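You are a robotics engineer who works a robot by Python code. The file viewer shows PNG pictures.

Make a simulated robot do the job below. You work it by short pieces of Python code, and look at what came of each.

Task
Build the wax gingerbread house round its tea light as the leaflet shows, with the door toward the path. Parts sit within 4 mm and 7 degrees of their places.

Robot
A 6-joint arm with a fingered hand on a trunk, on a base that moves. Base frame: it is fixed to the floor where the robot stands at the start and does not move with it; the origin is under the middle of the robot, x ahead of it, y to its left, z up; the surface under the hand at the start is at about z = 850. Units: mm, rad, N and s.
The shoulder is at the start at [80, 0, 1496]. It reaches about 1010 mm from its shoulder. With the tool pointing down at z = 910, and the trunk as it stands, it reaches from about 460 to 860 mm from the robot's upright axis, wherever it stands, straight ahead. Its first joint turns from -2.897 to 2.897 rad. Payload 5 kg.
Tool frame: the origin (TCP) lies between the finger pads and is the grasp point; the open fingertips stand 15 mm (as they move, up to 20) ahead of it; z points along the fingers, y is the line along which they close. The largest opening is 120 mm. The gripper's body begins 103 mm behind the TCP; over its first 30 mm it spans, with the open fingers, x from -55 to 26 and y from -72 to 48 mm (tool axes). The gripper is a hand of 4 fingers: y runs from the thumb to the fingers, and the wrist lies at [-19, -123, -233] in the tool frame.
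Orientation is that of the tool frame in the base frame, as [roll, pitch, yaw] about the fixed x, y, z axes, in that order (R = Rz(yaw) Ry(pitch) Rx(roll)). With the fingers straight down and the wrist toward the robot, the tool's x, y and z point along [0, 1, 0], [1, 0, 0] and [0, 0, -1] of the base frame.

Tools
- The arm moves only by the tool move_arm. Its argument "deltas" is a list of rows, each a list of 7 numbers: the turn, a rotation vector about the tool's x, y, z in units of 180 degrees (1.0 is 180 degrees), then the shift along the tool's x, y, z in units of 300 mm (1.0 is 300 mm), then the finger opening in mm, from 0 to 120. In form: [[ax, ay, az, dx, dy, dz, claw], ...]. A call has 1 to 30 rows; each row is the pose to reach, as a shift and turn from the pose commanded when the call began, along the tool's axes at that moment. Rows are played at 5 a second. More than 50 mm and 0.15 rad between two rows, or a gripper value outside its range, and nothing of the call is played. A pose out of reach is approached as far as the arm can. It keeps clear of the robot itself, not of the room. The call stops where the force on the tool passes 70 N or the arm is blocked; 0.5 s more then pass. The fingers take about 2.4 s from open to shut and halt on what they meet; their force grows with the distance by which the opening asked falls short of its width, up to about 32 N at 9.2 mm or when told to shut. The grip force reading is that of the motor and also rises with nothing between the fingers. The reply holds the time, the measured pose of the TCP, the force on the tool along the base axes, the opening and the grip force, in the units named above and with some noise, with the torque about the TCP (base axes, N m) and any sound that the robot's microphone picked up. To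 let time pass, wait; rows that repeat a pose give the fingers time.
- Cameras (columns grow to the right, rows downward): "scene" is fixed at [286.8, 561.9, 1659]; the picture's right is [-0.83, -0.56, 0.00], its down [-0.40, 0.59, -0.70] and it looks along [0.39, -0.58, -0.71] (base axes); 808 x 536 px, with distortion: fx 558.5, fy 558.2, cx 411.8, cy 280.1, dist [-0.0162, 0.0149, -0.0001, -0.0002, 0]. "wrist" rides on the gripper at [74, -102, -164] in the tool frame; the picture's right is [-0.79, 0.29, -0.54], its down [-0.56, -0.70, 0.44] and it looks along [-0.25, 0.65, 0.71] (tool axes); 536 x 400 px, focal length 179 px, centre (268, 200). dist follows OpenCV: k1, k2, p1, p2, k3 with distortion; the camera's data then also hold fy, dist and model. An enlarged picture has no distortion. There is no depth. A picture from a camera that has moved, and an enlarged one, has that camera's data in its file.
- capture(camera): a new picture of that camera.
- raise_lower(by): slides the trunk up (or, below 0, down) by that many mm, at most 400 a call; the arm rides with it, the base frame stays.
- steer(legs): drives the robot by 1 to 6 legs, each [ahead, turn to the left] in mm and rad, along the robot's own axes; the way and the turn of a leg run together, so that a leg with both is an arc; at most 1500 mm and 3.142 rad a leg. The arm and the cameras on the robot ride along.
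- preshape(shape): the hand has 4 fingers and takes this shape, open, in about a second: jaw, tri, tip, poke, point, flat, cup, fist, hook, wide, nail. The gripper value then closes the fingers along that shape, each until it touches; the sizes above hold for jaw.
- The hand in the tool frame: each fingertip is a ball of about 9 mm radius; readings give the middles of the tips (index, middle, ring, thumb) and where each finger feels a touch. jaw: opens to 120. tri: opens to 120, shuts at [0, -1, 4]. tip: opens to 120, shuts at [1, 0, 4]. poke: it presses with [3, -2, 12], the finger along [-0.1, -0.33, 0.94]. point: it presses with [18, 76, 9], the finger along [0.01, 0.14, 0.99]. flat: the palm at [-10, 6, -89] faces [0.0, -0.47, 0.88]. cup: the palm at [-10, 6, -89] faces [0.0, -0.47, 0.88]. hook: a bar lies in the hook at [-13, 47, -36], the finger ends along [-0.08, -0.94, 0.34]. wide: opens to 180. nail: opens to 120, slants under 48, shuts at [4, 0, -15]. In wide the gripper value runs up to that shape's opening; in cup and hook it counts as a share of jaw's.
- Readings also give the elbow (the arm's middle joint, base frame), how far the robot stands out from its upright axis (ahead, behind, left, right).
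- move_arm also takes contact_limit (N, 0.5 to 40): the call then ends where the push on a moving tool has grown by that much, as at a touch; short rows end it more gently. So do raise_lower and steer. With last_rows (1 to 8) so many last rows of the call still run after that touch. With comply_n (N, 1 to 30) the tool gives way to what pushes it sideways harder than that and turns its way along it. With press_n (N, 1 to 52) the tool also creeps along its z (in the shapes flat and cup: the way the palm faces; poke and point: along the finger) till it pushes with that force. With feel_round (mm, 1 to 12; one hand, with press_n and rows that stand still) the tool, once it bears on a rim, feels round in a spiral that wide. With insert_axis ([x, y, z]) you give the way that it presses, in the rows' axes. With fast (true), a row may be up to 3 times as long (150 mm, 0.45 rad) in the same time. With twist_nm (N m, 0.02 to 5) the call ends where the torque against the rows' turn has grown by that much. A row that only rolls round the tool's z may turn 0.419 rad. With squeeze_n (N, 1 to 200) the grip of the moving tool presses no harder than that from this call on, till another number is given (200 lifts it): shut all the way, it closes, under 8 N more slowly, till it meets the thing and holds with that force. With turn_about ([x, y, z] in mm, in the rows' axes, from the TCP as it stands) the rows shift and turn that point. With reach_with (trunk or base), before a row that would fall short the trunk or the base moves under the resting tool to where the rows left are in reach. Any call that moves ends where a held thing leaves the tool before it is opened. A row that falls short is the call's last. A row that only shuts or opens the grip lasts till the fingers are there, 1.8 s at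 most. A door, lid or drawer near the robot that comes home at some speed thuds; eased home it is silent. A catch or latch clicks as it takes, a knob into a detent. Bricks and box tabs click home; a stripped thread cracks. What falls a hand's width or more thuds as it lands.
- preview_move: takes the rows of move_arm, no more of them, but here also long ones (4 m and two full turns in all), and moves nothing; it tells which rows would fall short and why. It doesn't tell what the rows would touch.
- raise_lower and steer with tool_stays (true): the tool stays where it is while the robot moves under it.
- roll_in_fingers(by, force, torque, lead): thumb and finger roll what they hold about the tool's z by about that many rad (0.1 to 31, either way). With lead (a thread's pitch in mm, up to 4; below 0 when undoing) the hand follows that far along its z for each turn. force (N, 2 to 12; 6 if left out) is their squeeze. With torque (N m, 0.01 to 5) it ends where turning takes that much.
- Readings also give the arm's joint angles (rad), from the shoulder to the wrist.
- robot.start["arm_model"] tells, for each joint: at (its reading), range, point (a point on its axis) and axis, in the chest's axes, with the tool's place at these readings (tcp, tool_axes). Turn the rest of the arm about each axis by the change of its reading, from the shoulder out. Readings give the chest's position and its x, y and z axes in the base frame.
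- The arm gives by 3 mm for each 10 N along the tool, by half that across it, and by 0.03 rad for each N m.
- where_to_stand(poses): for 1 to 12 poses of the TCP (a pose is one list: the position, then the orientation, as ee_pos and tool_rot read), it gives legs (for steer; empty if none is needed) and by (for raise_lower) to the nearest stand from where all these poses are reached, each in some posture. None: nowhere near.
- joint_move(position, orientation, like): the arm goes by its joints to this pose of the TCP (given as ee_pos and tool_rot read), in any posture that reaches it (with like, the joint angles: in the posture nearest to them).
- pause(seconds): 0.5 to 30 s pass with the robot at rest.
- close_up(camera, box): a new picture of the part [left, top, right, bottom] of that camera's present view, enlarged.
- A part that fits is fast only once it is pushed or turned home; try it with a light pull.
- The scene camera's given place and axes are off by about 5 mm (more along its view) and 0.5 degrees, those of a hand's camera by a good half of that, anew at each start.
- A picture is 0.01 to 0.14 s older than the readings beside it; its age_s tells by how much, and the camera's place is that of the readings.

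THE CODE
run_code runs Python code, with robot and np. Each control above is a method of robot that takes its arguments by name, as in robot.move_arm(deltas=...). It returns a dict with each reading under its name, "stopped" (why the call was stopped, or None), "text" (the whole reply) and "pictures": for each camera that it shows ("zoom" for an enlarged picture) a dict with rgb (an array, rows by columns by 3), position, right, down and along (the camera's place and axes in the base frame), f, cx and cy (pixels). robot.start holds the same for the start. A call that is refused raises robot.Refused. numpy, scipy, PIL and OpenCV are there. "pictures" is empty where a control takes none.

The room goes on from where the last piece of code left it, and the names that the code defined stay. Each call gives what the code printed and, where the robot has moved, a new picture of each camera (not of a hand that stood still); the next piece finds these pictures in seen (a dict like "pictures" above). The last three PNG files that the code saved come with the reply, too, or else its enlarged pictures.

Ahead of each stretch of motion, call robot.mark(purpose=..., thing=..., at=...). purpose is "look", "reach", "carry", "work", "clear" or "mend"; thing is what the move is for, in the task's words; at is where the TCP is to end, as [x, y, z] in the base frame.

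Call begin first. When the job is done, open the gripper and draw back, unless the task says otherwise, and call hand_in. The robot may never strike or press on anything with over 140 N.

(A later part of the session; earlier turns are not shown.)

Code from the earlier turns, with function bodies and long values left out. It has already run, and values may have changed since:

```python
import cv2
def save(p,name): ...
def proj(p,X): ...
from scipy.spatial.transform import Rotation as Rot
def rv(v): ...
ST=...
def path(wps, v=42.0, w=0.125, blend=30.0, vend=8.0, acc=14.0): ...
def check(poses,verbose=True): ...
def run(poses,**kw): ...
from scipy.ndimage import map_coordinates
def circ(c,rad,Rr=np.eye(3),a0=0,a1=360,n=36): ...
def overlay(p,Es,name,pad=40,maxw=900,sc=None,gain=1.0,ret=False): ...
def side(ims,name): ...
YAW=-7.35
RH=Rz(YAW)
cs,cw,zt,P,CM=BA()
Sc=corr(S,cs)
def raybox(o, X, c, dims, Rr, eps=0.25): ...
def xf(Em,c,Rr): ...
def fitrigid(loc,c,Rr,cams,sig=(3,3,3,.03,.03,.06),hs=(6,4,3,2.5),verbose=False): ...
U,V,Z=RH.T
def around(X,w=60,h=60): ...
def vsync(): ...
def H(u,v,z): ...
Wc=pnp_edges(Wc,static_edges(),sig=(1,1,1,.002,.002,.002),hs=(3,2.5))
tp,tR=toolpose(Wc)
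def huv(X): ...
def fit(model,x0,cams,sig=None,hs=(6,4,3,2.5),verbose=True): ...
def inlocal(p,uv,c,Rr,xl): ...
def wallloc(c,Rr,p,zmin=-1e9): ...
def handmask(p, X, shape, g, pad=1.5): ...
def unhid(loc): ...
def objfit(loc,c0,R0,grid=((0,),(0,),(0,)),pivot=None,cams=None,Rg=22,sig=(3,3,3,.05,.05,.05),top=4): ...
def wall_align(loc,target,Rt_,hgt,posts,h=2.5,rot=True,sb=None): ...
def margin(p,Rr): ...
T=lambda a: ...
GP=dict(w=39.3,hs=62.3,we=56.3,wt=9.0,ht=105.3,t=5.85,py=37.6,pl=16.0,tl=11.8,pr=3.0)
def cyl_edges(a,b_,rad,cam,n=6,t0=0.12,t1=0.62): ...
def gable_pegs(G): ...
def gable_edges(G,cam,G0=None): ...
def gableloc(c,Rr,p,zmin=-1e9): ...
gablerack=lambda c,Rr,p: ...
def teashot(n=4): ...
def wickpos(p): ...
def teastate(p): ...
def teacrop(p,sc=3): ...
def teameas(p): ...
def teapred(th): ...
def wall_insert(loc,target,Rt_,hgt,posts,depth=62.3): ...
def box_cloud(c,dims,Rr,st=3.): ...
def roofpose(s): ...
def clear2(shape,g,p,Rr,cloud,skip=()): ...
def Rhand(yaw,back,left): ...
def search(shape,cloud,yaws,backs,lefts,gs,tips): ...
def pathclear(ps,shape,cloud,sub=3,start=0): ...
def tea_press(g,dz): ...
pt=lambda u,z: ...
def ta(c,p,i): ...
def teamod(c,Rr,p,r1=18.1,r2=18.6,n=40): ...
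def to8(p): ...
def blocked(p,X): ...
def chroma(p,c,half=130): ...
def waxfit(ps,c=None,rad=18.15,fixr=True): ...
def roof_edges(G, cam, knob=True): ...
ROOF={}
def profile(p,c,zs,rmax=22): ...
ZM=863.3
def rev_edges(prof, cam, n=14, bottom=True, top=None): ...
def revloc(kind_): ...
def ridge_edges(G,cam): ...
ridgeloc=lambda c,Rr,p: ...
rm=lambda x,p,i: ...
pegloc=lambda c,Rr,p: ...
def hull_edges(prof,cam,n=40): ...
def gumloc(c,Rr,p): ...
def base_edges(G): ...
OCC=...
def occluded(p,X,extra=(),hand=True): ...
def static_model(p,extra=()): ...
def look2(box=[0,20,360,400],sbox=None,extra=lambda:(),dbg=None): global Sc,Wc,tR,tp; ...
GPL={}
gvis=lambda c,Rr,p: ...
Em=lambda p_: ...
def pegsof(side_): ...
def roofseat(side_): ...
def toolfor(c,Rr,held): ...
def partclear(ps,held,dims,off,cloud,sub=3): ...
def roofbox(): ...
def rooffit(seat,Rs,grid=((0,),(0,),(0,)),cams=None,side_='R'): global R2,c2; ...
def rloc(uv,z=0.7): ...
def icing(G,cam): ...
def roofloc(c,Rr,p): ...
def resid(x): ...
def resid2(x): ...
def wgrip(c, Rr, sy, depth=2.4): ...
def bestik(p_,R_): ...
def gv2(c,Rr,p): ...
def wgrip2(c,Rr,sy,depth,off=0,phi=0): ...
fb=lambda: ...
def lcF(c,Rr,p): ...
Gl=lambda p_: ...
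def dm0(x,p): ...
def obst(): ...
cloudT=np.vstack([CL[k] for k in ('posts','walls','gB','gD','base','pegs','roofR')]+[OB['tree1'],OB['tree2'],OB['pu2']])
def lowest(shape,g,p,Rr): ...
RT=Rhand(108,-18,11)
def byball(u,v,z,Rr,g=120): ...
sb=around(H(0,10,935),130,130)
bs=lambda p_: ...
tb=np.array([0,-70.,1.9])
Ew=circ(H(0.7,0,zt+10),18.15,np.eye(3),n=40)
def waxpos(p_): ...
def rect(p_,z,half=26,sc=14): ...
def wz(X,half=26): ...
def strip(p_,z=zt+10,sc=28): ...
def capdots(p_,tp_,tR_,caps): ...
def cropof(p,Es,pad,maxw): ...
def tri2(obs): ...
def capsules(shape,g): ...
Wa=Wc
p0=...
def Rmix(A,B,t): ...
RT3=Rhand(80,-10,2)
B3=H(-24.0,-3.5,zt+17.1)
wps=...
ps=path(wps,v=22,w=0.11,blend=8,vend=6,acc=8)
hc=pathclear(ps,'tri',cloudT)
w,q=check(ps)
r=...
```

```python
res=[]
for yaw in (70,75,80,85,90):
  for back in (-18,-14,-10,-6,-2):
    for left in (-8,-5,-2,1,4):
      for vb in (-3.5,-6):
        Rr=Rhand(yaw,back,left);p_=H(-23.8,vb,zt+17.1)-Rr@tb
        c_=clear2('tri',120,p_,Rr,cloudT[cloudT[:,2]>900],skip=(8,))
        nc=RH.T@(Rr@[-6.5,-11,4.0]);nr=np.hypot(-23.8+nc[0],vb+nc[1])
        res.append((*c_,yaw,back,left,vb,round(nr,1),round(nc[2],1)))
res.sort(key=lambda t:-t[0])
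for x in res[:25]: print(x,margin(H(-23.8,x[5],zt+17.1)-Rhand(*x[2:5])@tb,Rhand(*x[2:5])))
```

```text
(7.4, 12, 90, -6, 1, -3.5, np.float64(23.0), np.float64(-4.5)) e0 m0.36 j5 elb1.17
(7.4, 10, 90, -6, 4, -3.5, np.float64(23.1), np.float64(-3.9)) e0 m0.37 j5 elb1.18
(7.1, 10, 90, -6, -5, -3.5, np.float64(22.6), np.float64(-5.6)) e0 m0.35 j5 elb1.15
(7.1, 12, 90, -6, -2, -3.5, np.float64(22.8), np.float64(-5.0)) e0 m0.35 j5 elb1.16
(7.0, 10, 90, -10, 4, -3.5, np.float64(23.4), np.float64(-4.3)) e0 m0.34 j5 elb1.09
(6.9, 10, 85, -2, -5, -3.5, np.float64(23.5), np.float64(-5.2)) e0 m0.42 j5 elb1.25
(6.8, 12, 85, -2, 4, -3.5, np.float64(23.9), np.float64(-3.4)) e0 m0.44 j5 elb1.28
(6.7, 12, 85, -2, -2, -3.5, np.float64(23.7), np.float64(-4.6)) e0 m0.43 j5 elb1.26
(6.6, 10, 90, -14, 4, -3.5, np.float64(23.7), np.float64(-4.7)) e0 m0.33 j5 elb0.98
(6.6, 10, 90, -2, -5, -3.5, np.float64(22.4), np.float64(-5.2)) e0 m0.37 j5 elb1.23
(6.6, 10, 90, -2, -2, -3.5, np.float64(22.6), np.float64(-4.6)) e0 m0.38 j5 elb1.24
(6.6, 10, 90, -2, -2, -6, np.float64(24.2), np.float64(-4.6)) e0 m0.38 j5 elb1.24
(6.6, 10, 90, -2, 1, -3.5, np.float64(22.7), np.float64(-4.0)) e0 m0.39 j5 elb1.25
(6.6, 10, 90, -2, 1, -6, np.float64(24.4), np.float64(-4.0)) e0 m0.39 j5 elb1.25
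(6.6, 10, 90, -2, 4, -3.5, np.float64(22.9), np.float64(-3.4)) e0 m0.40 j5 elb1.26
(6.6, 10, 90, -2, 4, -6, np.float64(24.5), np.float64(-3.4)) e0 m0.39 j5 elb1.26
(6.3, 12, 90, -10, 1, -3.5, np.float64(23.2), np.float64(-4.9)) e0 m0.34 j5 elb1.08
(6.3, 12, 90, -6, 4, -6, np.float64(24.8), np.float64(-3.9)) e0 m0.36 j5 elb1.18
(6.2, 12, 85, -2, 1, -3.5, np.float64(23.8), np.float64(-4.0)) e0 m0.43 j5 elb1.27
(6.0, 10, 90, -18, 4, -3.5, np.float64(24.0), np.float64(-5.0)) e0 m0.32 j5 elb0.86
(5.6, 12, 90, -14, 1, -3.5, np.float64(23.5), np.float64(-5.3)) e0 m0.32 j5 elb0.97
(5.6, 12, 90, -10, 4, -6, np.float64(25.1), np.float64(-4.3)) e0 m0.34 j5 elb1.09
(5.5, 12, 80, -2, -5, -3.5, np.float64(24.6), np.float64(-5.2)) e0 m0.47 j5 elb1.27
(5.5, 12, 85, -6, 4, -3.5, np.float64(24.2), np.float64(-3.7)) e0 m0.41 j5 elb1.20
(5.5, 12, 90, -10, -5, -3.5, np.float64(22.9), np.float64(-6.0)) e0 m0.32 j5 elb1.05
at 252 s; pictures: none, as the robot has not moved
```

```python
RT3=Rhand(90,-10,3);B3=H(-24.0,-3,zt+17.1)
vsync()
wps=[(H(-13,12,950)-Rmix(tR,RT3,0.6)@tb,Rmix(tR,RT3,0.6),120),(H(-18,0,925)-RT3@tb,RT3,120),(H(-21,-3,zt+23.5)-RT3@tb,RT3,120)]
ps=path(wps,v=22,w=0.11,blend=8,vend=6,acc=8);hc=pathclear(ps,'tri',cloudT);print(hc);w,q=check(ps)
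if w<0.5 and min(hc)>3:
    robot.mark(purpose='mend',thing='tea light, tipped in its well',at=(B3-RT3@tb).tolist())
    r=run(ps);print(r['fingertips'])
    look2([50,150,350,400],sb,dbg='dbg.png');print('ball',huv(tp+tR@tb),zt);save(rect(Wc,zt+10,half=32,sc=12),'a.png')
```

```text
[9.9, 11.1, 15.0, 18.5, 15.3, 13.1, 9.9]
rows 7 ikerr 0.00 maxdq 0.08 margin 0.11 [ 0.11  0.45  0.    1.09  0.6  -1.68 -1.46]
t 253.4 pos [583.1, 61.6, 906.6] err [ 0.1  3.  -0.3] [ 0.21  0.01 -0.04] F [0.4, -0.2, 0.9] T [0.04, 0.01, 0.0] open 119.8 gf 0.1 
   | joints allow a turn about the tool's z of: [3.491, -0.524]
[[11.9, 68.2, 4.6], [-11.7, 68.5, 4.7], [-33.2, -7.6, -66.3], [-0.1, -70.0, 1.6]]
fit [ 0.77 -0.33  0.1   0.    0.   -0.  ] sd [0.25 0.3  0.13 0.   0.   0.  ] inl 0.80
W74 feat ['dot1', 'dot2', 'dot3'] 258 tool [-20.13  67.42 906.88] - ee [ 0.45 -2.68  0.28]
ball [-20.66  -2.58 908.56] 885.1619356349531
at 253 s; pictures: scene, wrist, dbg.png, a.png
```

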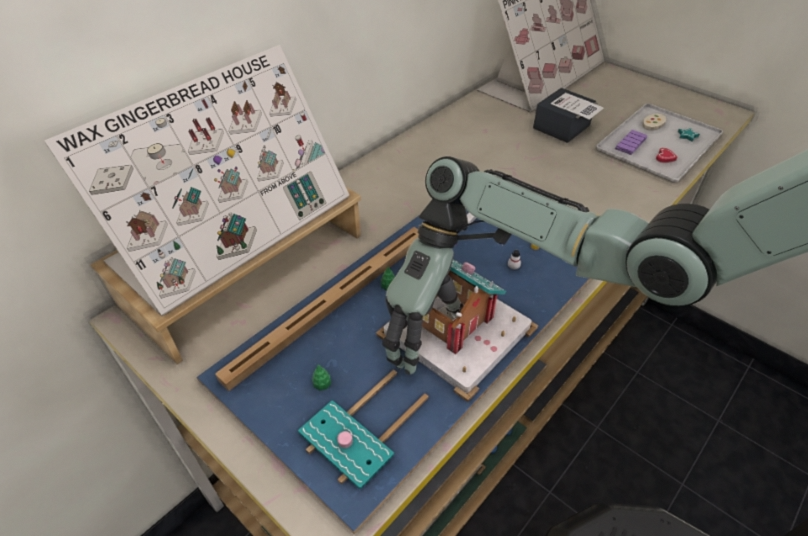

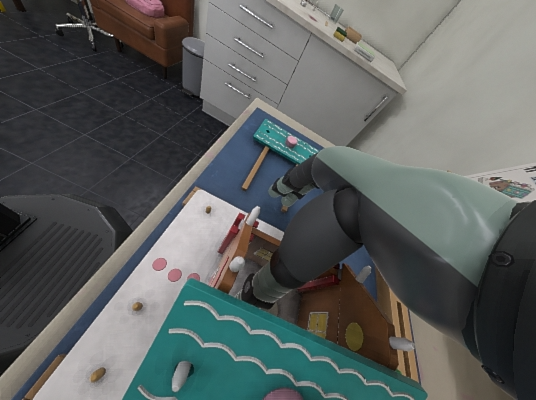

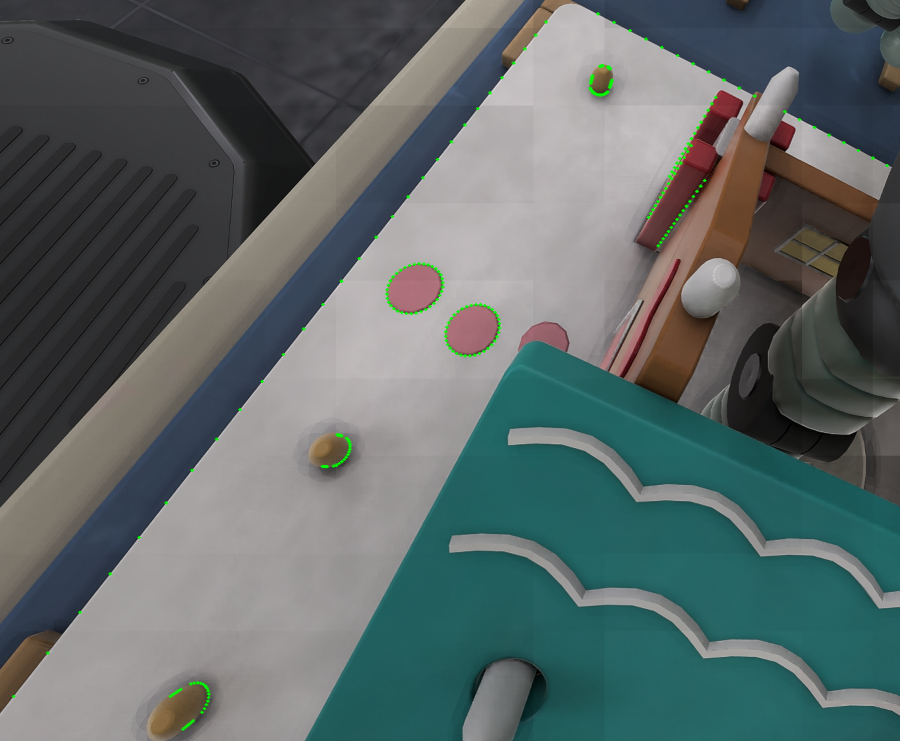

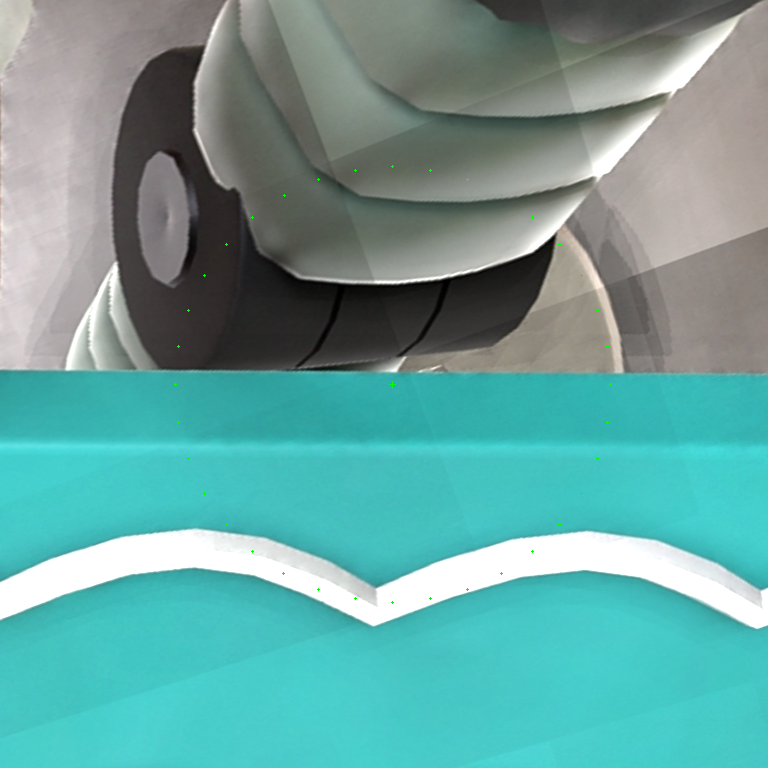

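```python
vsync();p0=tp.copy();Wa=Wc
r=run([(p0+U*a+Z*b_,tR,120) for a,b_ in ((-0.4,-1.5),(-1.0,-2.9),(-2.0,-4.2),(-2.9,-5.4),(-3.3,-6.4),(-3.3,-7.2),(-3.3,-7.9),(-3.3,-8.6))],contact_limit=3.5);print(r['fingertips'])
look2([50,150,350,400]);bl=tp+tR@np.array(r['fingertips'][3]);print('ball',huv(bl)-[0,0,zt],huv(tp+tR@tb)-[0,0,zt])
def rearrim(p_):
    c=H(0,0,zt+10.3);out=[]
    for a in np.radians((8,12,16,20,24)):
        rr=np.arange(15,24,.02);X=c+np.outer(rr,np.cos(a)*U+np.sin(a)*V);q=proj(p_,X);g=cv2.GaussianBlur(p_['rgb'].astype(np.float32).mean(2),(0,0),0.8)
        pf=map_coordinates(g,[q[:,1],q[:,0]],order=1);gp=-np.gradient(pf);w=np.maximum(gp-0.6*gp.max(),0);out.append((w*rr).sum()/w.sum())
    return np.round(out,2)
print(rearrim(Wa),rearrim(Wc));Wb=Wc
side([rect(Wa,zt+10,32,11),rect(Wc,zt+10,32,11)],'a.png')
```

```text
t 255.4 pos [580.7, 60.7, 898.9] err [0.4 1.4 0.6] [-0.2   0.2   0.01] F [-0.6, 0.2, 1.3] T [-0.13, 0.02, -0.08] open 117.9 gf 0.0 
   | touch: [-, -, -, [-6.6, -70.1, 6.5]]
   | joints allow a turn about the tool's z of: [3.491, -0.524]
[[11.9, 68.2, 4.6], [-11.7, 68.5, 4.7], [-33.2, -7.6, -66.3], [0.3, -70.2, 2.0]]
fit [ 0.3  -0.4   0.06  0.    0.    0.  ] sd [0.26 0.27 0.11 0.   0.   0.  ] inl 0.78
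W75 feat ['dot1', 'dot2', 'dot3'] 269 tool [-24.22  67.51 899.2 ] - ee [-1.2  -1.16  0.3 ]
ball [-25.11  -2.68  16.06] [-24.8   -2.48  16.1 ]
[19.79 19.88 19.8  19.87 19.91] [19.67 19.69 19.81 19.85 19.81]
at 255 s; pictures: scene, wrist, a.png
```

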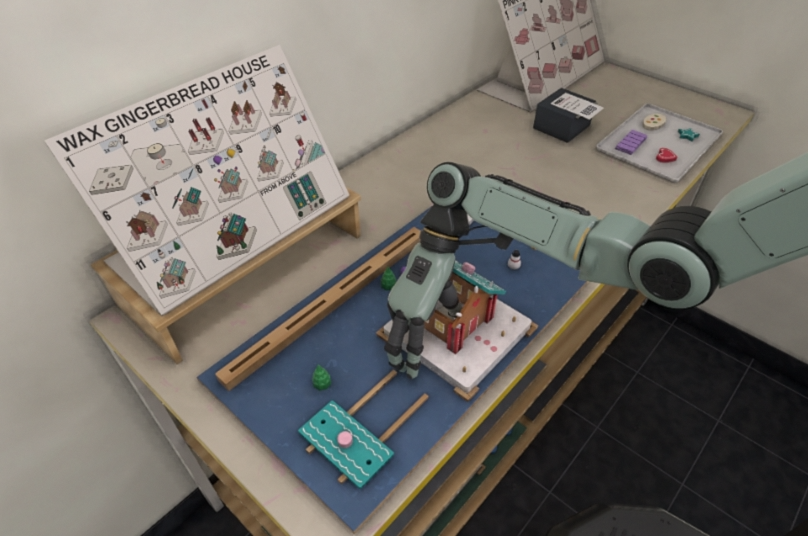

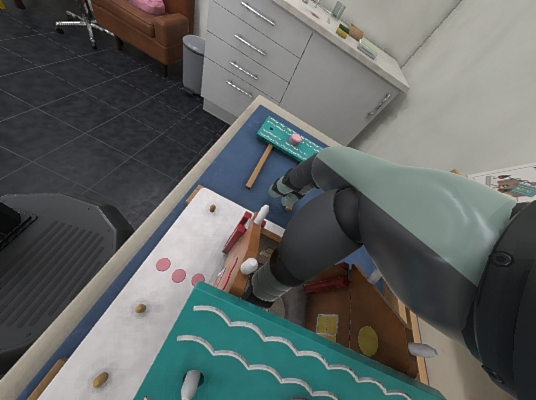

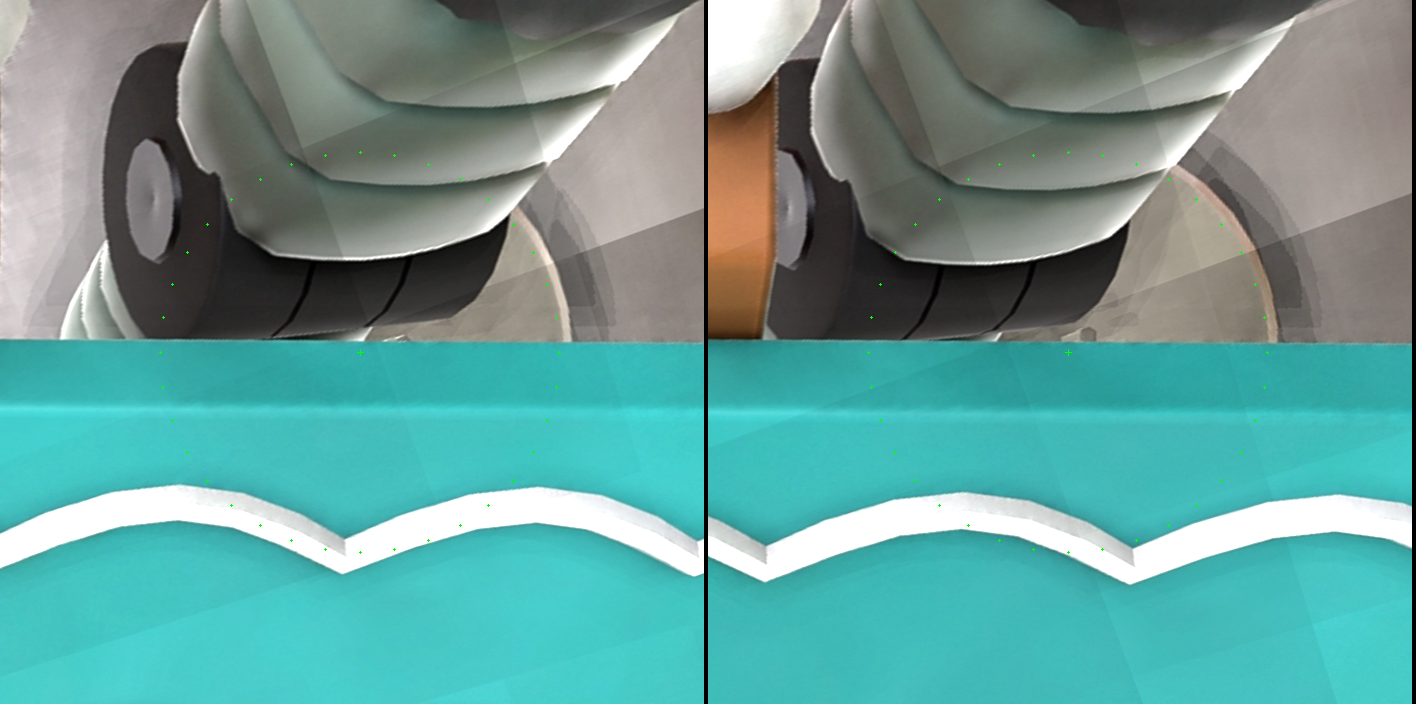

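```python
vsync();p0=tp.copy()
r=run([(p0+U*a+Z*b_,tR,120) for a,b_ in ((0.7,-0.4),(1.5,-0.8),(2.2,-1.1))]);print(r['fingertips'])
look2([50,150,350,400]);bl=tp+tR@np.array(r['fingertips'][3]);print('ball',huv(bl)-[0,0,zt],huv(tp+tR@tb)-[0,0,zt])
print(rearrim(Wb),rearrim(Wc));Wd=Wc
side([rect(Wb,zt+10,32,11),rect(Wc,zt+10,32,11)],'a.png')
```

```text
t 256.5 pos [581.1, 59.6, 897.8] err [-0.6  0.3 -0.3] [ 0.06  0.24 -0.  ] F [-2.9, -0.4, 2.8] T [-0.22, 0.04, -0.21] open 117.9 gf 0.2 
   | touch: [-, -, -, [-4.8, -70.0, 7.1]]
   | joints allow a turn about the tool's z of: [3.491, -0.524]
[[11.9, 68.2, 4.6], [-11.7, 68.5, 4.7], [-33.2, -7.6, -66.3], [0.3, -70.2, 2.0]]
fit [ 0.44 -0.23  0.05  0.    0.    0.  ] sd [0.25 0.27 0.11 0.   0.   0.  ] inl 0.79
W76 feat ['dot1', 'dot2', 'dot3'] 266 tool [-23.27  66.76 898.79] - ee [-0.75 -0.93  0.99]
ball [-24.36  -3.43  15.8 ] [-24.04  -3.22  15.84]
[19.67 19.69 19.81 19.85 19.81] [19.8  19.82 19.94 19.9  19.93]
at 256 s; pictures: scene, wrist, a.png
```

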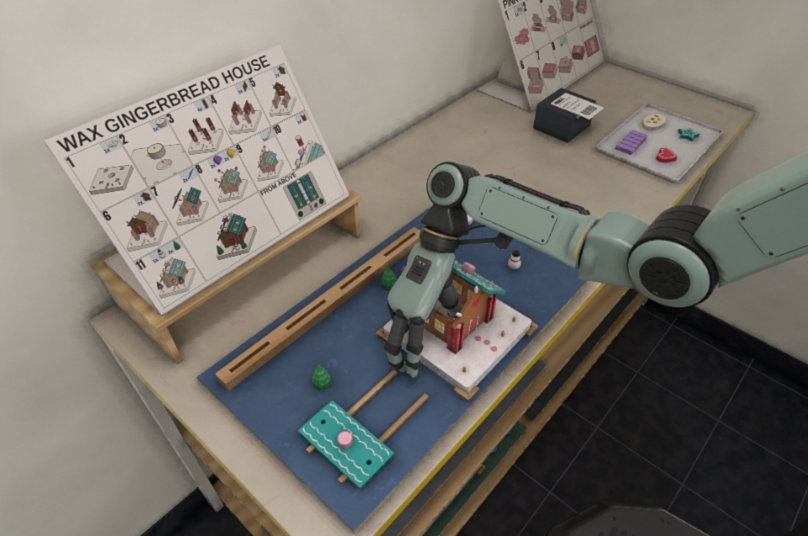

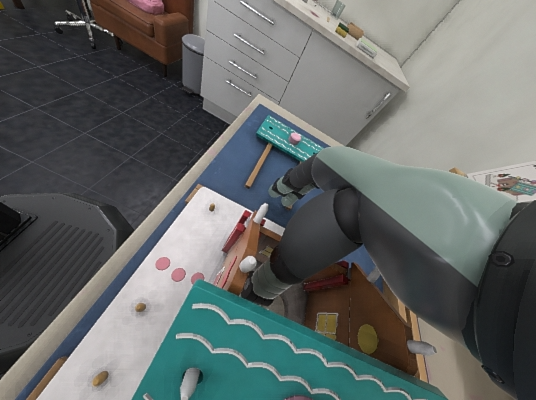

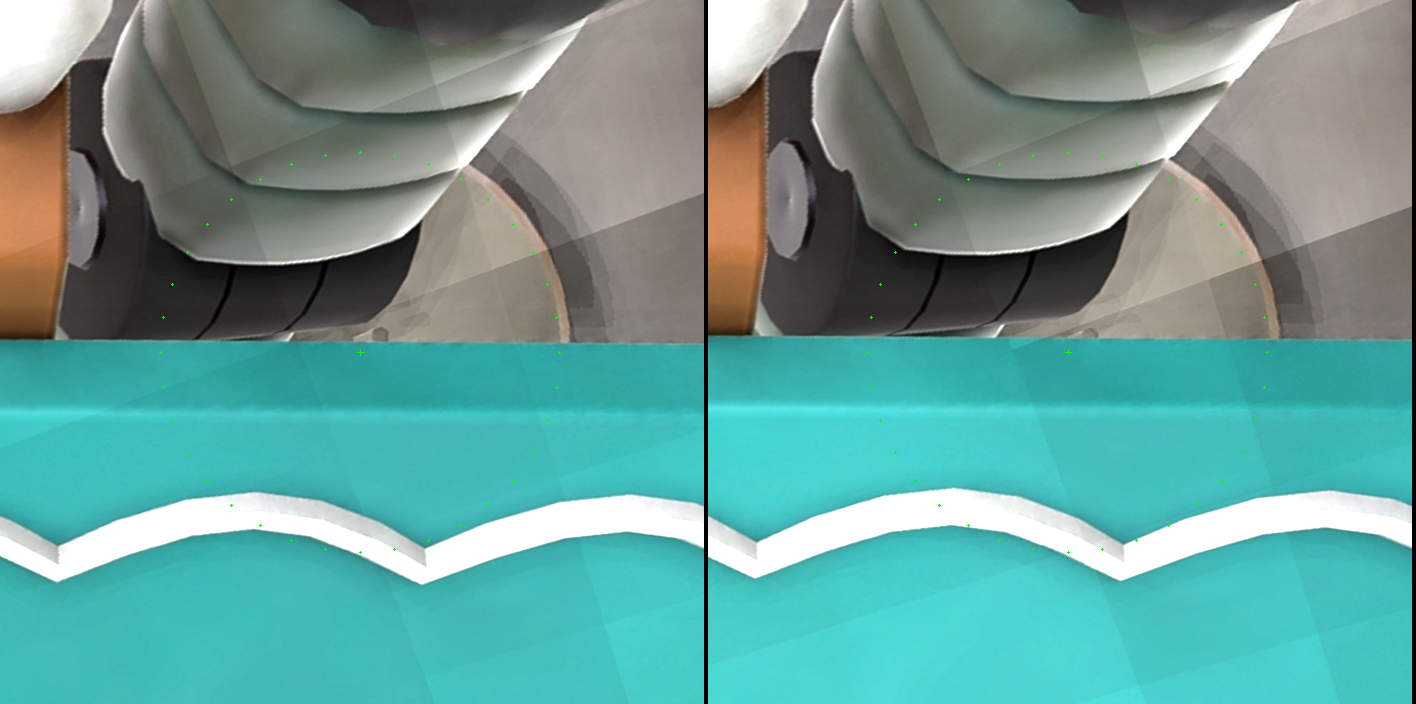

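```python
vsync();b0=tp+tR@tb
ps=[(tp+U*a+Z*b_,tR,120) for a,b_ in ((-1.6,0.6),(-3.2,2.0),(-3.5,8))]
for t,bb in ((0.12,(-24,0,922)),(0.4,(-19,7,939)),(0.7,(-14,17,953)),(0.92,(-11,26,961)),(1,(-10,30,964))):
    Rr=Rmix(tR,RT,t);ps.append((H(*bb)-Rr@tb,Rr,120))
hc=pathclear(ps,'tri',cloudT);print(hc);w,q=check(ps)
if w<0.5 and min(hc)>2:
    robot.mark(purpose='clear',thing='tea light',at=ps[-1][0].tolist())
    r=run(ps);T0=r['time_s']-1.6;print(r['fingertips'])
    print('wick',teameas(teashot()))
    look2([50,150,350,400],sb)
    side([overlay(CM['W66'],[Ew],'a.png',maxw=520,pad=40,ret=True),overlay(Wc,[Ew],'a.png',maxw=520,pad=40,ret=True),overlay(Sc,[Ew],'a.png',maxw=520,pad=40,ret=True)],'a.png')
```

```text
[5.6, 6.3, 7.9, 9.1, 13.5, 14.8, 10.3, 9.9]
rows 8 ikerr 0.00 maxdq 0.08 margin 0.10 [-0.01  0.64  0.    0.89  0.53 -1.91 -1.52]
t 258.4 pos [579.0, 90.2, 958.2] err [ 1.4  0.7 -1.4] [ 0.39 -0.05  0.38] F [0.2, 0.5, -0.6] T [0.02, -0.03, 0.0] open 117.9 gf 0.1 
   | joints allow a turn about the tool's z of: [3.142, -0.175]
[[11.9, 68.2, 4.6], [-11.7, 68.5, 4.7], [-33.2, -7.6, -66.3], [0.2, -70.4, 2.2]]
wick [230.61 152.61 141.52 148.79 170.59 153.55]
fit [-0.52 -0.01  0.51  0.   -0.    0.  ] sd [0.32 0.21 0.17 0.   0.   0.  ] inl 0.85
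W77 feat ['dot2', 'dot3'] 250 tool [-28.66  97.06 959.07] - ee [-0.12 -0.79  0.87]
at 258 s; pictures: scene, wrist, a.png
```

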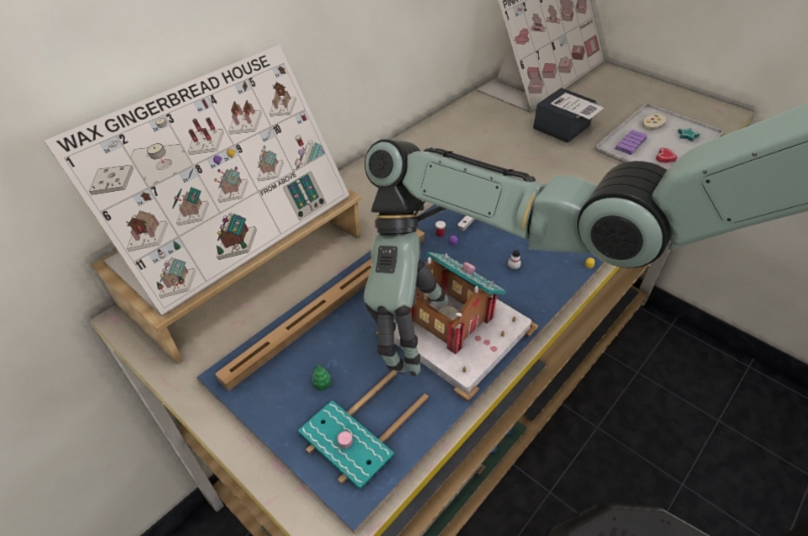

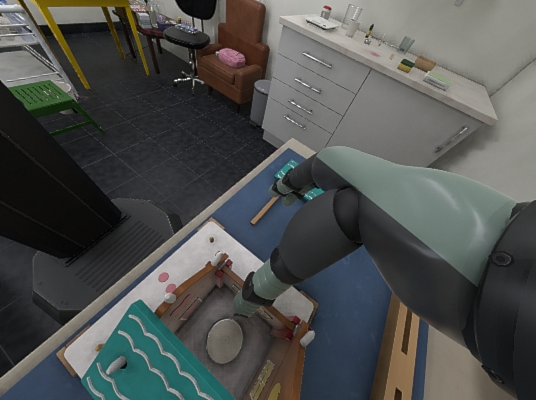

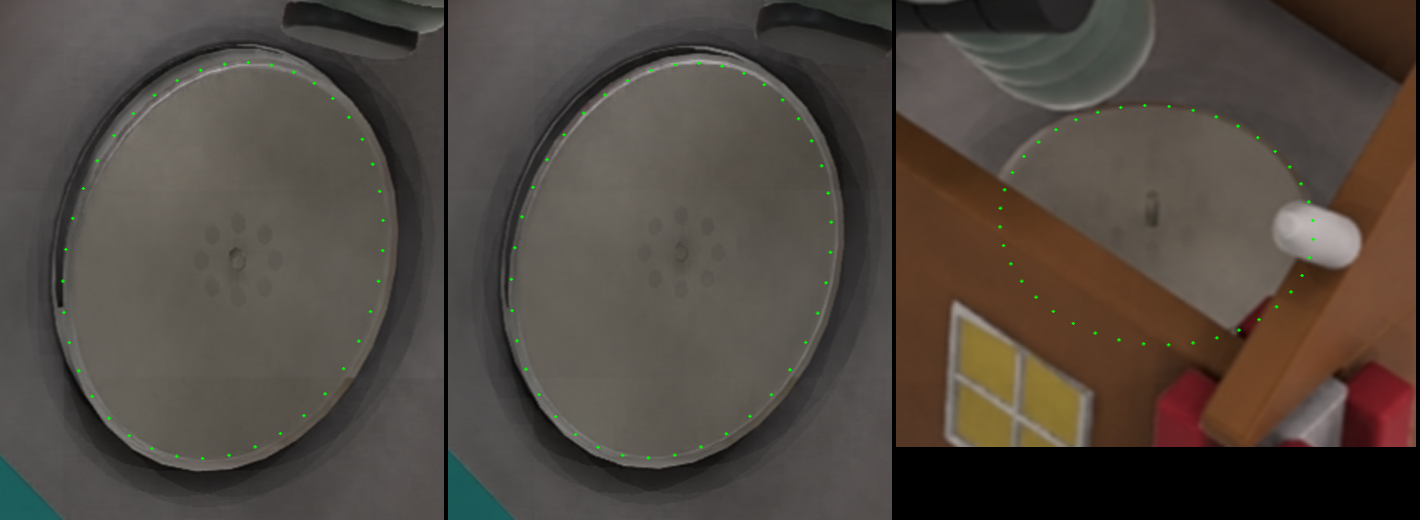

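```python
def teaboth(pw,psn):
    c=H(0,0,zt+10);qs=[chroma(pw,c),chroma(psn,c)]
    E0=circ(c+0.7*U,18.15,np.eye(3),n=120);vs=[np.ones(120,bool),~occluded(psn,E0[:,:3],hand=True)]
    return fit(lambda x,p,i:circ(c+RH@x[:3],18.15,rv(x[3]*U+x[4]*V),n=120)[vs[i]],[0.9,0,0,0,0.02],qs,[1,1,.2,.1,.1],hs=(6,4,3,2),verbose=True)
x=teaboth(Wc,Sc);print('centre',x[:3],'tilt',np.degrees(x[3:]))
def gvis2(c,Rr,p):
    Em=gvis(c,Rr,p);X=Em[:,:3]@Rr.T+c
    return Em[~(handmask(p,X,'tri',120,3)|raybox(p['position'],X,*OCC[-1],eps=0.5))&(Em[:,1]>-12)]
for k in ('B','D'):
    c_,R_=fitrigid(gvis2,*GPL[k],[Wc,Sc],sig=(1,1,.3,.01,.02,.02),verbose=True);print(k,huv(c_),np.degrees(Rot.from_matrix(RH.T@R_).as_rotvec()),[huv(c_+R_@(a+d*l)) for a,d,l in gable_pegs(GP).values()])
    GPL[k]=(c_,R_)
side([overlay(p_,[xf(gvis2(*GPL[k],p_),*GPL[k]) for k in 'BD'],'a.png',maxw=750,pad=30,ret=True) for p_ in (Wc,Sc)],'a.png')
LS,RLS=roofseat('L');print(huv(LS),RH.T@RLS)
```

```text
fit [ 1.39  0.33  0.04 -0.09  0.04] sd [0.04 0.04 0.15 0.01 0.02] inl 0.69
centre [1.39 0.33 0.04] tilt [-5.26  2.52]
fit [ 0.44  0.29  0.05 -0.   -0.   -0.01] sd [0.69 0.51 0.24 0.01 0.01 0.01] inl 0.55
B [ 50.35  -0.98 885.57] [-0.27 -0.23 -0.21] [array([  49.89,   -0.43, 1002.32]), array([ 50.16,  48.14, 977.79]), array([ 49.81, -49.23, 978.25])]
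fit [ 0.06  0.43  0.02  0.   -0.    0.01] sd [0.56 0.37 0.16 0.   0.01 0.  ] inl 0.73
D [-50.17  -0.27 885.83] [-0.14 -0.04 -0.17] [array([ -50.27,    0.01, 1002.58]), array([-50.1 ,  48.63, 978.18]), array([-50.39, -48.74, 978.41])]
peg spacing 100.29769926585159
[  0.06  41.72 970.13] [[ 1.    0.    0.01]
 [-0.01  0.77  0.64]
 [-0.   -0.64  0.77]]
at 258 s; pictures: a.png
```

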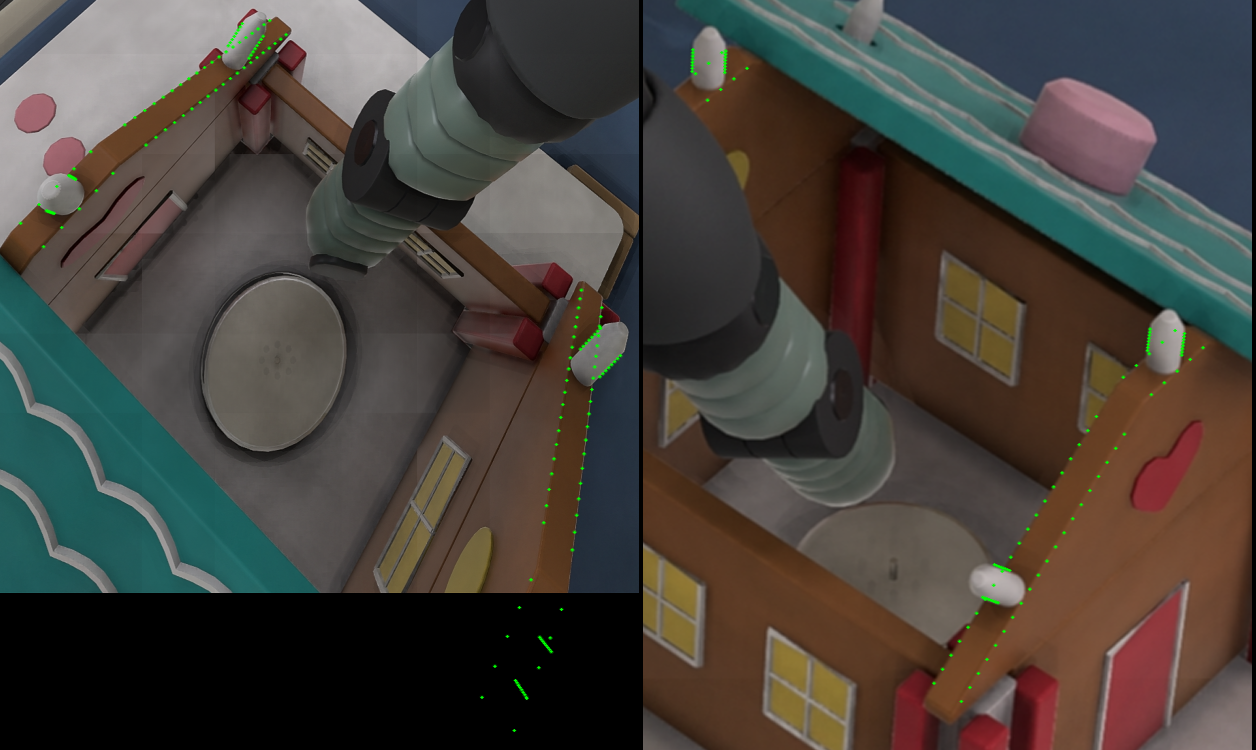

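```python
from scipy.ndimage import gaussian_filter
def ringc(p_):
    sc=20;g=np.arange(-8,10,1/sc);gv=np.arange(-9,9,1/sc);uu,vv=np.meshgrid(g,gv);X=H(0,0,zt+10)+uu[...,None]*U+vv[...,None]*V
    q=proj(p_,X.reshape(-1,3)).reshape(len(gv),len(g),2).astype(np.float32);im=cv2.remap(p_['rgb'].astype(np.float32).mean(2),q[...,0],q[...,1],cv2.INTER_CUBIC)
    d=gaussian_filter(im,30)-gaussian_filter(im,6);best=(-1e9,)
    for rad in np.arange(3.0,3.9,0.1):
      for a0 in np.arange(0,45,5):
        an=np.radians(a0+np.arange(8)*45);cu,cv_=np.meshgrid(np.arange(-1,3.5,.05),np.arange(-1.5,1.5,.05))
        s=sum(map_coordinates(d,[(cv_+rad*np.sin(a)+9)*sc,(cu+rad*np.cos(a)+8)*sc],order=1) for a in an);i=np.unravel_index(s.argmax(),s.shape)
        if s[i]>best[0]: best=(s[i],cu[i],cv_[i],rad,a0)
    return np.round(best,2)
for k in ('W63','W66','W73','W77'):
    p_=CM[k];E0=circ(H(0,0,zt),19.7,np.eye(3),110,230,60)
    xw=fit(lambda x,p,i:circ(H(x[0],x[1],zt),19.7,np.eye(3),110+YAW,230+YAW,60),[0,0],[p_],[1,1],hs=(3,2),verbose=False)
    print(k,'ring',ringc(p_),'well',xw)
side([rect(CM[k],zt+10,24,10) for k in ('W66','W73','W77')],'a.png')
```

```text
W63 ring [27.3   2.5   0.05  3.8  40.  ] well [-0.23 -0.09]
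W66 ring [28.24  2.5   0.    3.8  40.  ] well [-0.22 -0.1 ]
W73 ring [30.06  2.95 -0.1   3.8  40.  ] well [-0.24 -0.13]
W77 ring [24.34  1.45  0.25  3.8  40.  ] well [ 0.44 -0.11]
at 258 s; pictures: a.png
```

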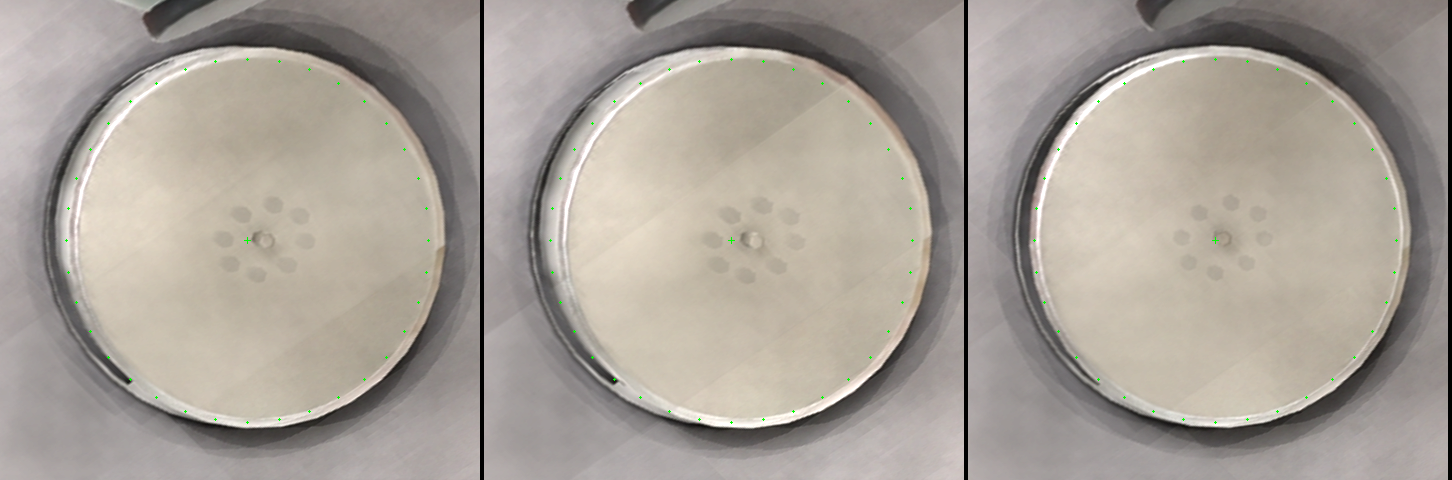

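```python
def band(p_,u0,u1,sc=60):
    gu=np.arange(u0,u1,1/sc);gv=np.arange(1.5,-1.5,-1/sc);uu,vv=np.meshgrid(gu,gv);X=H(0,0,zt+10)+uu[...,None]*U+vv[...,None]*V
    q=proj(p_,X.reshape(-1,3)).reshape(len(gv),len(gu),2).astype(np.float32)
    im=np.clip(cv2.remap(p_['rgb'].astype(np.uint8),q[...,0],q[...,1],cv2.INTER_CUBIC)*1.9,0,255).astype(np.uint8).copy()
    for a in range(int(np.ceil(u0)),int(u1)+1): cv2.line(im,(int((a-u0)*sc),0),(int((a-u0)*sc),14),(255,0,0),1);cv2.putText(im,str(a),(int((a-u0)*sc)+2,26),0,0.45,(255,0,0),1)
    return im
rows=[]
for k in ('W73','W66','W77','W69'):
    im=np.hstack([band(CM[k],-21,-14),band(CM[k],-1,5),band(CM[k],17,22)]);cv2.putText(im,k,(5,170),0,0.7,(0,0,255),2);rows.append(im);print(k,huv(CM[k]['position']))
save(np.vstack(rows),'a.png')
```

```text
W73 [ -14.55   11.13 1145.13]
W66 [ -16.6    10.77 1141.56]
W77 [ -13.45   10.59 1144.07]
W69 [ -18.37  -13.35 1087.16]
at 258 s; pictures: a.png
```

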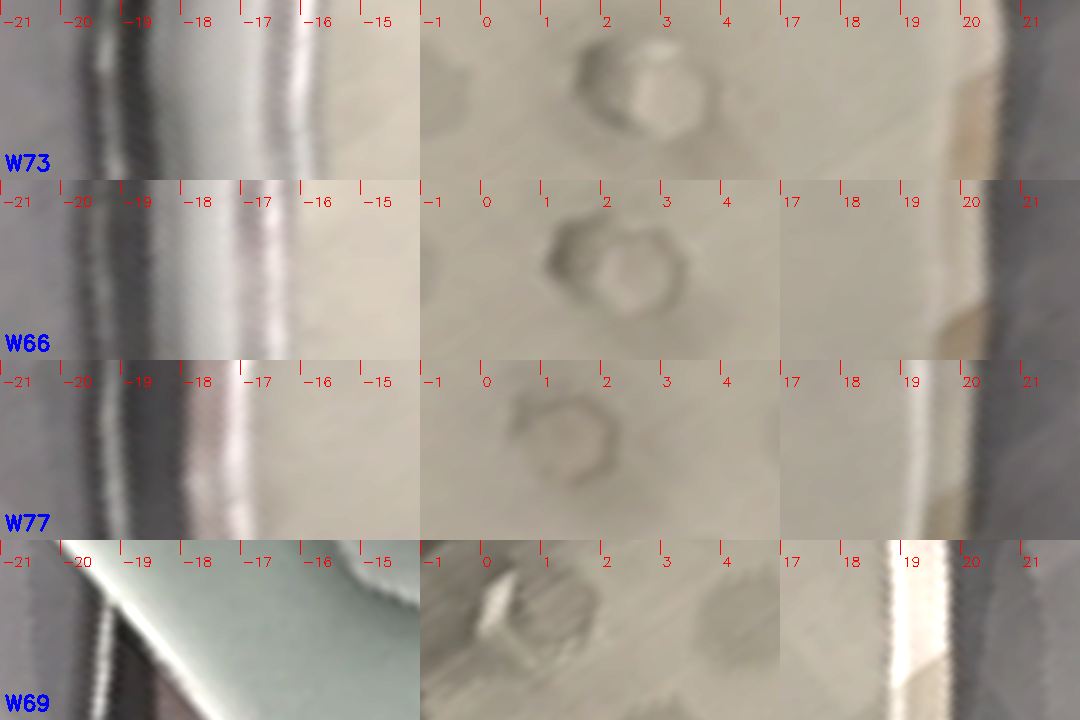

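```python
c_,R_=ROOF['2'];pg2,Rt2=wgrip(c_,R_,-1,2.2)
vsync()
Rm_=Rmix(tR,Rt2,0.3)
wps=[(H(-14,72,976)-Rm_@tb,Rm_,112),(pg2+Z*42-V*8,Rt2,94),(pg2,Rt2,94)]
ps=path(wps,v=46,w=0.13,blend=22,vend=10,acc=16);hc=pathclear(ps,'tri',cloudT);print(hc,huv(pg2));w,q=check(ps)
if w<0.5 and min(hc)>6:
    robot.mark(purpose='reach',thing='second roof half',at=pg2.tolist())
    r=run(ps);print(r['fingertips'])
```

```text
[7.8, 13.1, 37.7, 68.9, 83.9, 86.0, 79.7, 77.8] [-33.15 289.17 877.33]
rows 8 ikerr 0.00 maxdq 0.15 margin 0.11 [-0.29  0.45  0.    1.01  0.62 -1.23 -1.3 ]
t 260.5 pos [598.1, 283.2, 876.1] err [-0.9  2.7 -1.2] [ 0.23 -0.28 -0.25] F [-0.3, 0.0, 0.6] T [0.04, -0.02, -0.03] open 96.9 gf 0.1 
   | touch: [-, [-13.8, 57.0, 14.5], -, -]
   | joints allow a turn about the tool's z of: [2.618, -0.524]
[[11.0, 55.5, 5.1], [-11.9, 56.2, 5.1], [-32.8, -8.1, -64.8], [-0.4, -57.7, 2.8]]
at 260 s; pictures: scene, wrist
```

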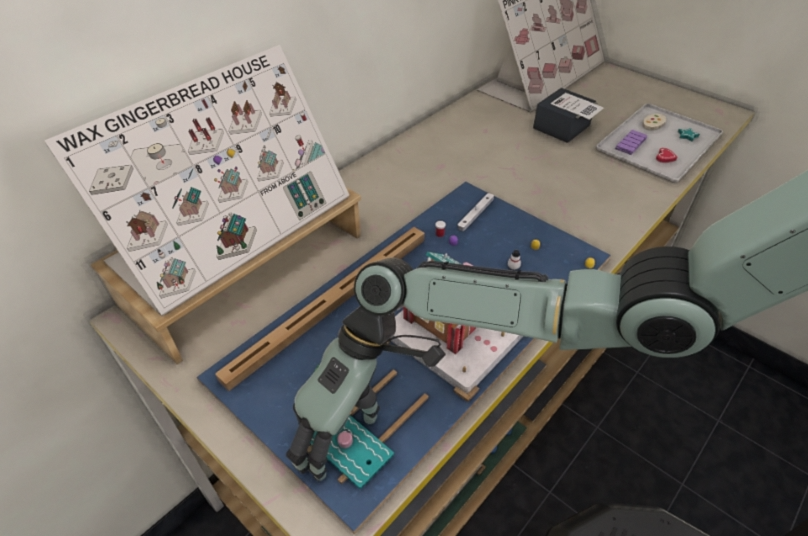

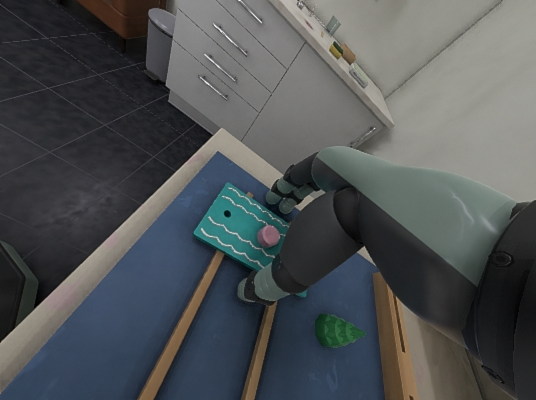

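```python
look2([170,160,380,370],around(ROOF['2'][0],110,110))
c3,R3=objfit(lcF,*ROOF['2'],cams=[Wc,Sc],Rg=20)
print('plate',huv(c3),np.degrees(Rot.from_matrix(RH.T@R3).as_rotvec()),'tips in plate frame',[(R3.T@(tp+tR@np.array(f)-c3)).round(1) for f in np.array(ST['last']['fingertips'])[[0,1,3]]])
side([overlay(p_,[xf(lcF(c3,R3,p_),c3,R3)],'a.png',maxw=700,pad=70,ret=True) for p_ in (Wc,Sc)],'a.png')
```

```text
W78 feat ['h2f'] 36 tool [-32.97 290.26 878.36] - ee [ 1.22 -1.63  2.26]
fit [ 0.01 -0.   -0.    0.   -0.    0.  ] sd [0.04 0.04 0.06 0.   0.   0.  ] inl 0.76
plate [-33.05 288.73 875.96] [ 0.63 -0.42  0.09] tips in plate frame [array([-10.6,  57.1,  -3.1]), array([12.3, 57.7, -3.2]), array([  0.2, -56.2,   0. ])]
at 260 s; pictures: a.png
```

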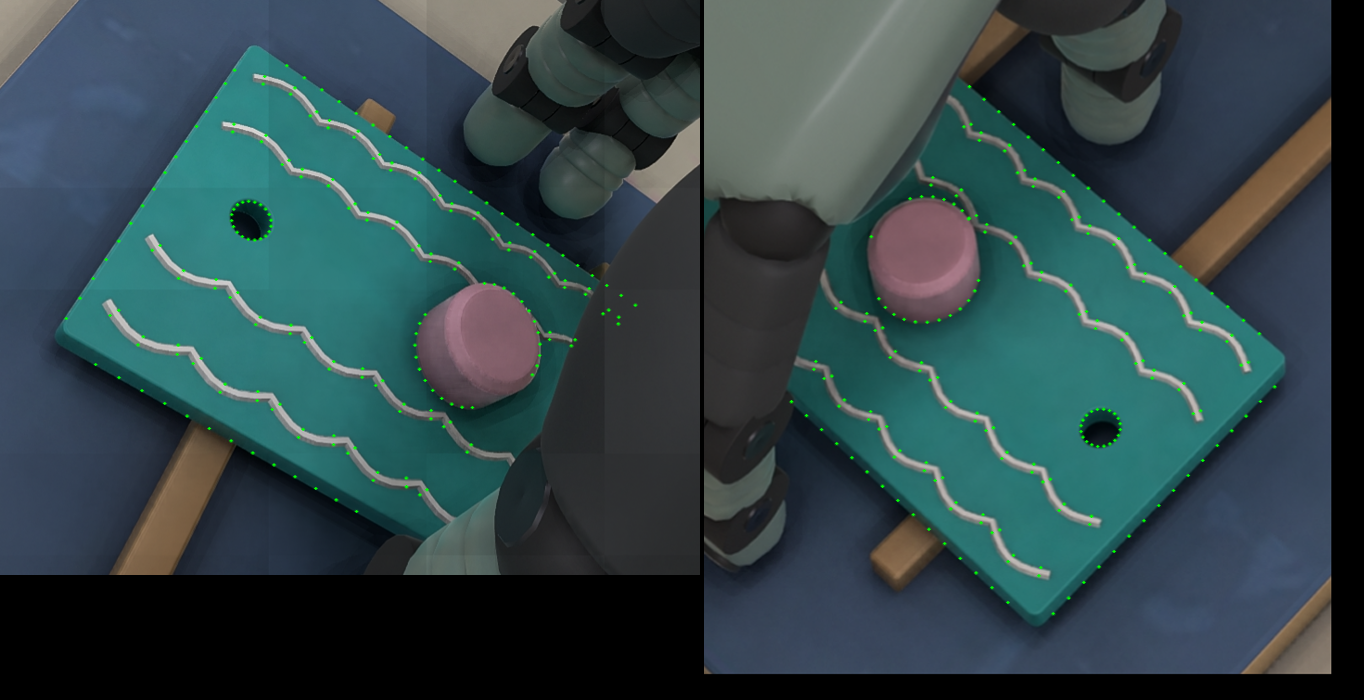

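```python
vsync();dR=rv(np.radians(1.15)*U);pv=tp+tR@[0,56,5];p1=pv+dR@(tp-pv)-V*0.7+Z*0.3;R1=dR@tR
robot.mark(purpose='reach',thing='second roof half',at=p1.tolist())
r=run([(p1,R1,94),(p1,R1,60)],squeeze_n=6);print(r['fingertips'])
look2([170,160,380,370],around(ROOF['2'][0],110,110))
c3,R3=objfit(lcF,*ROOF['2'],cams=[Wc,Sc],Rg=20)
print('plate',huv(c3),np.degrees(Rot.from_matrix(RH.T@R3).as_rotvec()),'tips in plate frame',[(R3.T@(tp+tR@np.array(f)-c3)).round(1) for f in np.array(ST['last']['fingertips'])[[0,1,3]]])
side([overlay(p_,[xf(lcF(c3,R3,p_),c3,R3)],'a.png',maxw=700,pad=70,ret=True) for p_ in (Wc,Sc)],'a.png')
```

```text
t 262.1 pos [600.3, 281.5, 876.8] err [ 1.1  0.7 -0.7] [-0.46 -0.05 -0.24] F [-1.2, -0.8, 4.7] T [-0.27, 0.07, -0.01] open 68.3 gf 5.5 
   | touch: [[12.1, 31.7, 5.1], [-10.7, 31.0, 5.5], -, [1.4, -48.1, 10.0]]
   | joints allow a turn about the tool's z of: [2.793, -0.524]
[[11.8, 38.5, 4.7], [-10.7, 39.2, 5.0], [-33.2, -7.3, -71.3], [0.3, -49.5, 3.4]]
W79 feat [] 36 tool [-32.8  288.68 879.4 ] - ee [-1.02 -1.51  2.6 ]
fit [ 0.01 -0.   -0.    0.   -0.    0.  ] sd [0.05 0.04 0.07 0.   0.   0.  ] inl 0.70
plate [-33.62 285.75 876.03] [ 0.8  -0.37 -0.64] tips in plate frame [array([-11.2,  41.4,  -1.2]), array([11.3, 42.3, -1.4]), array([  0.9, -46.5,  -0.3])]
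at 262 s; pictures: scene, wrist, a.png
```

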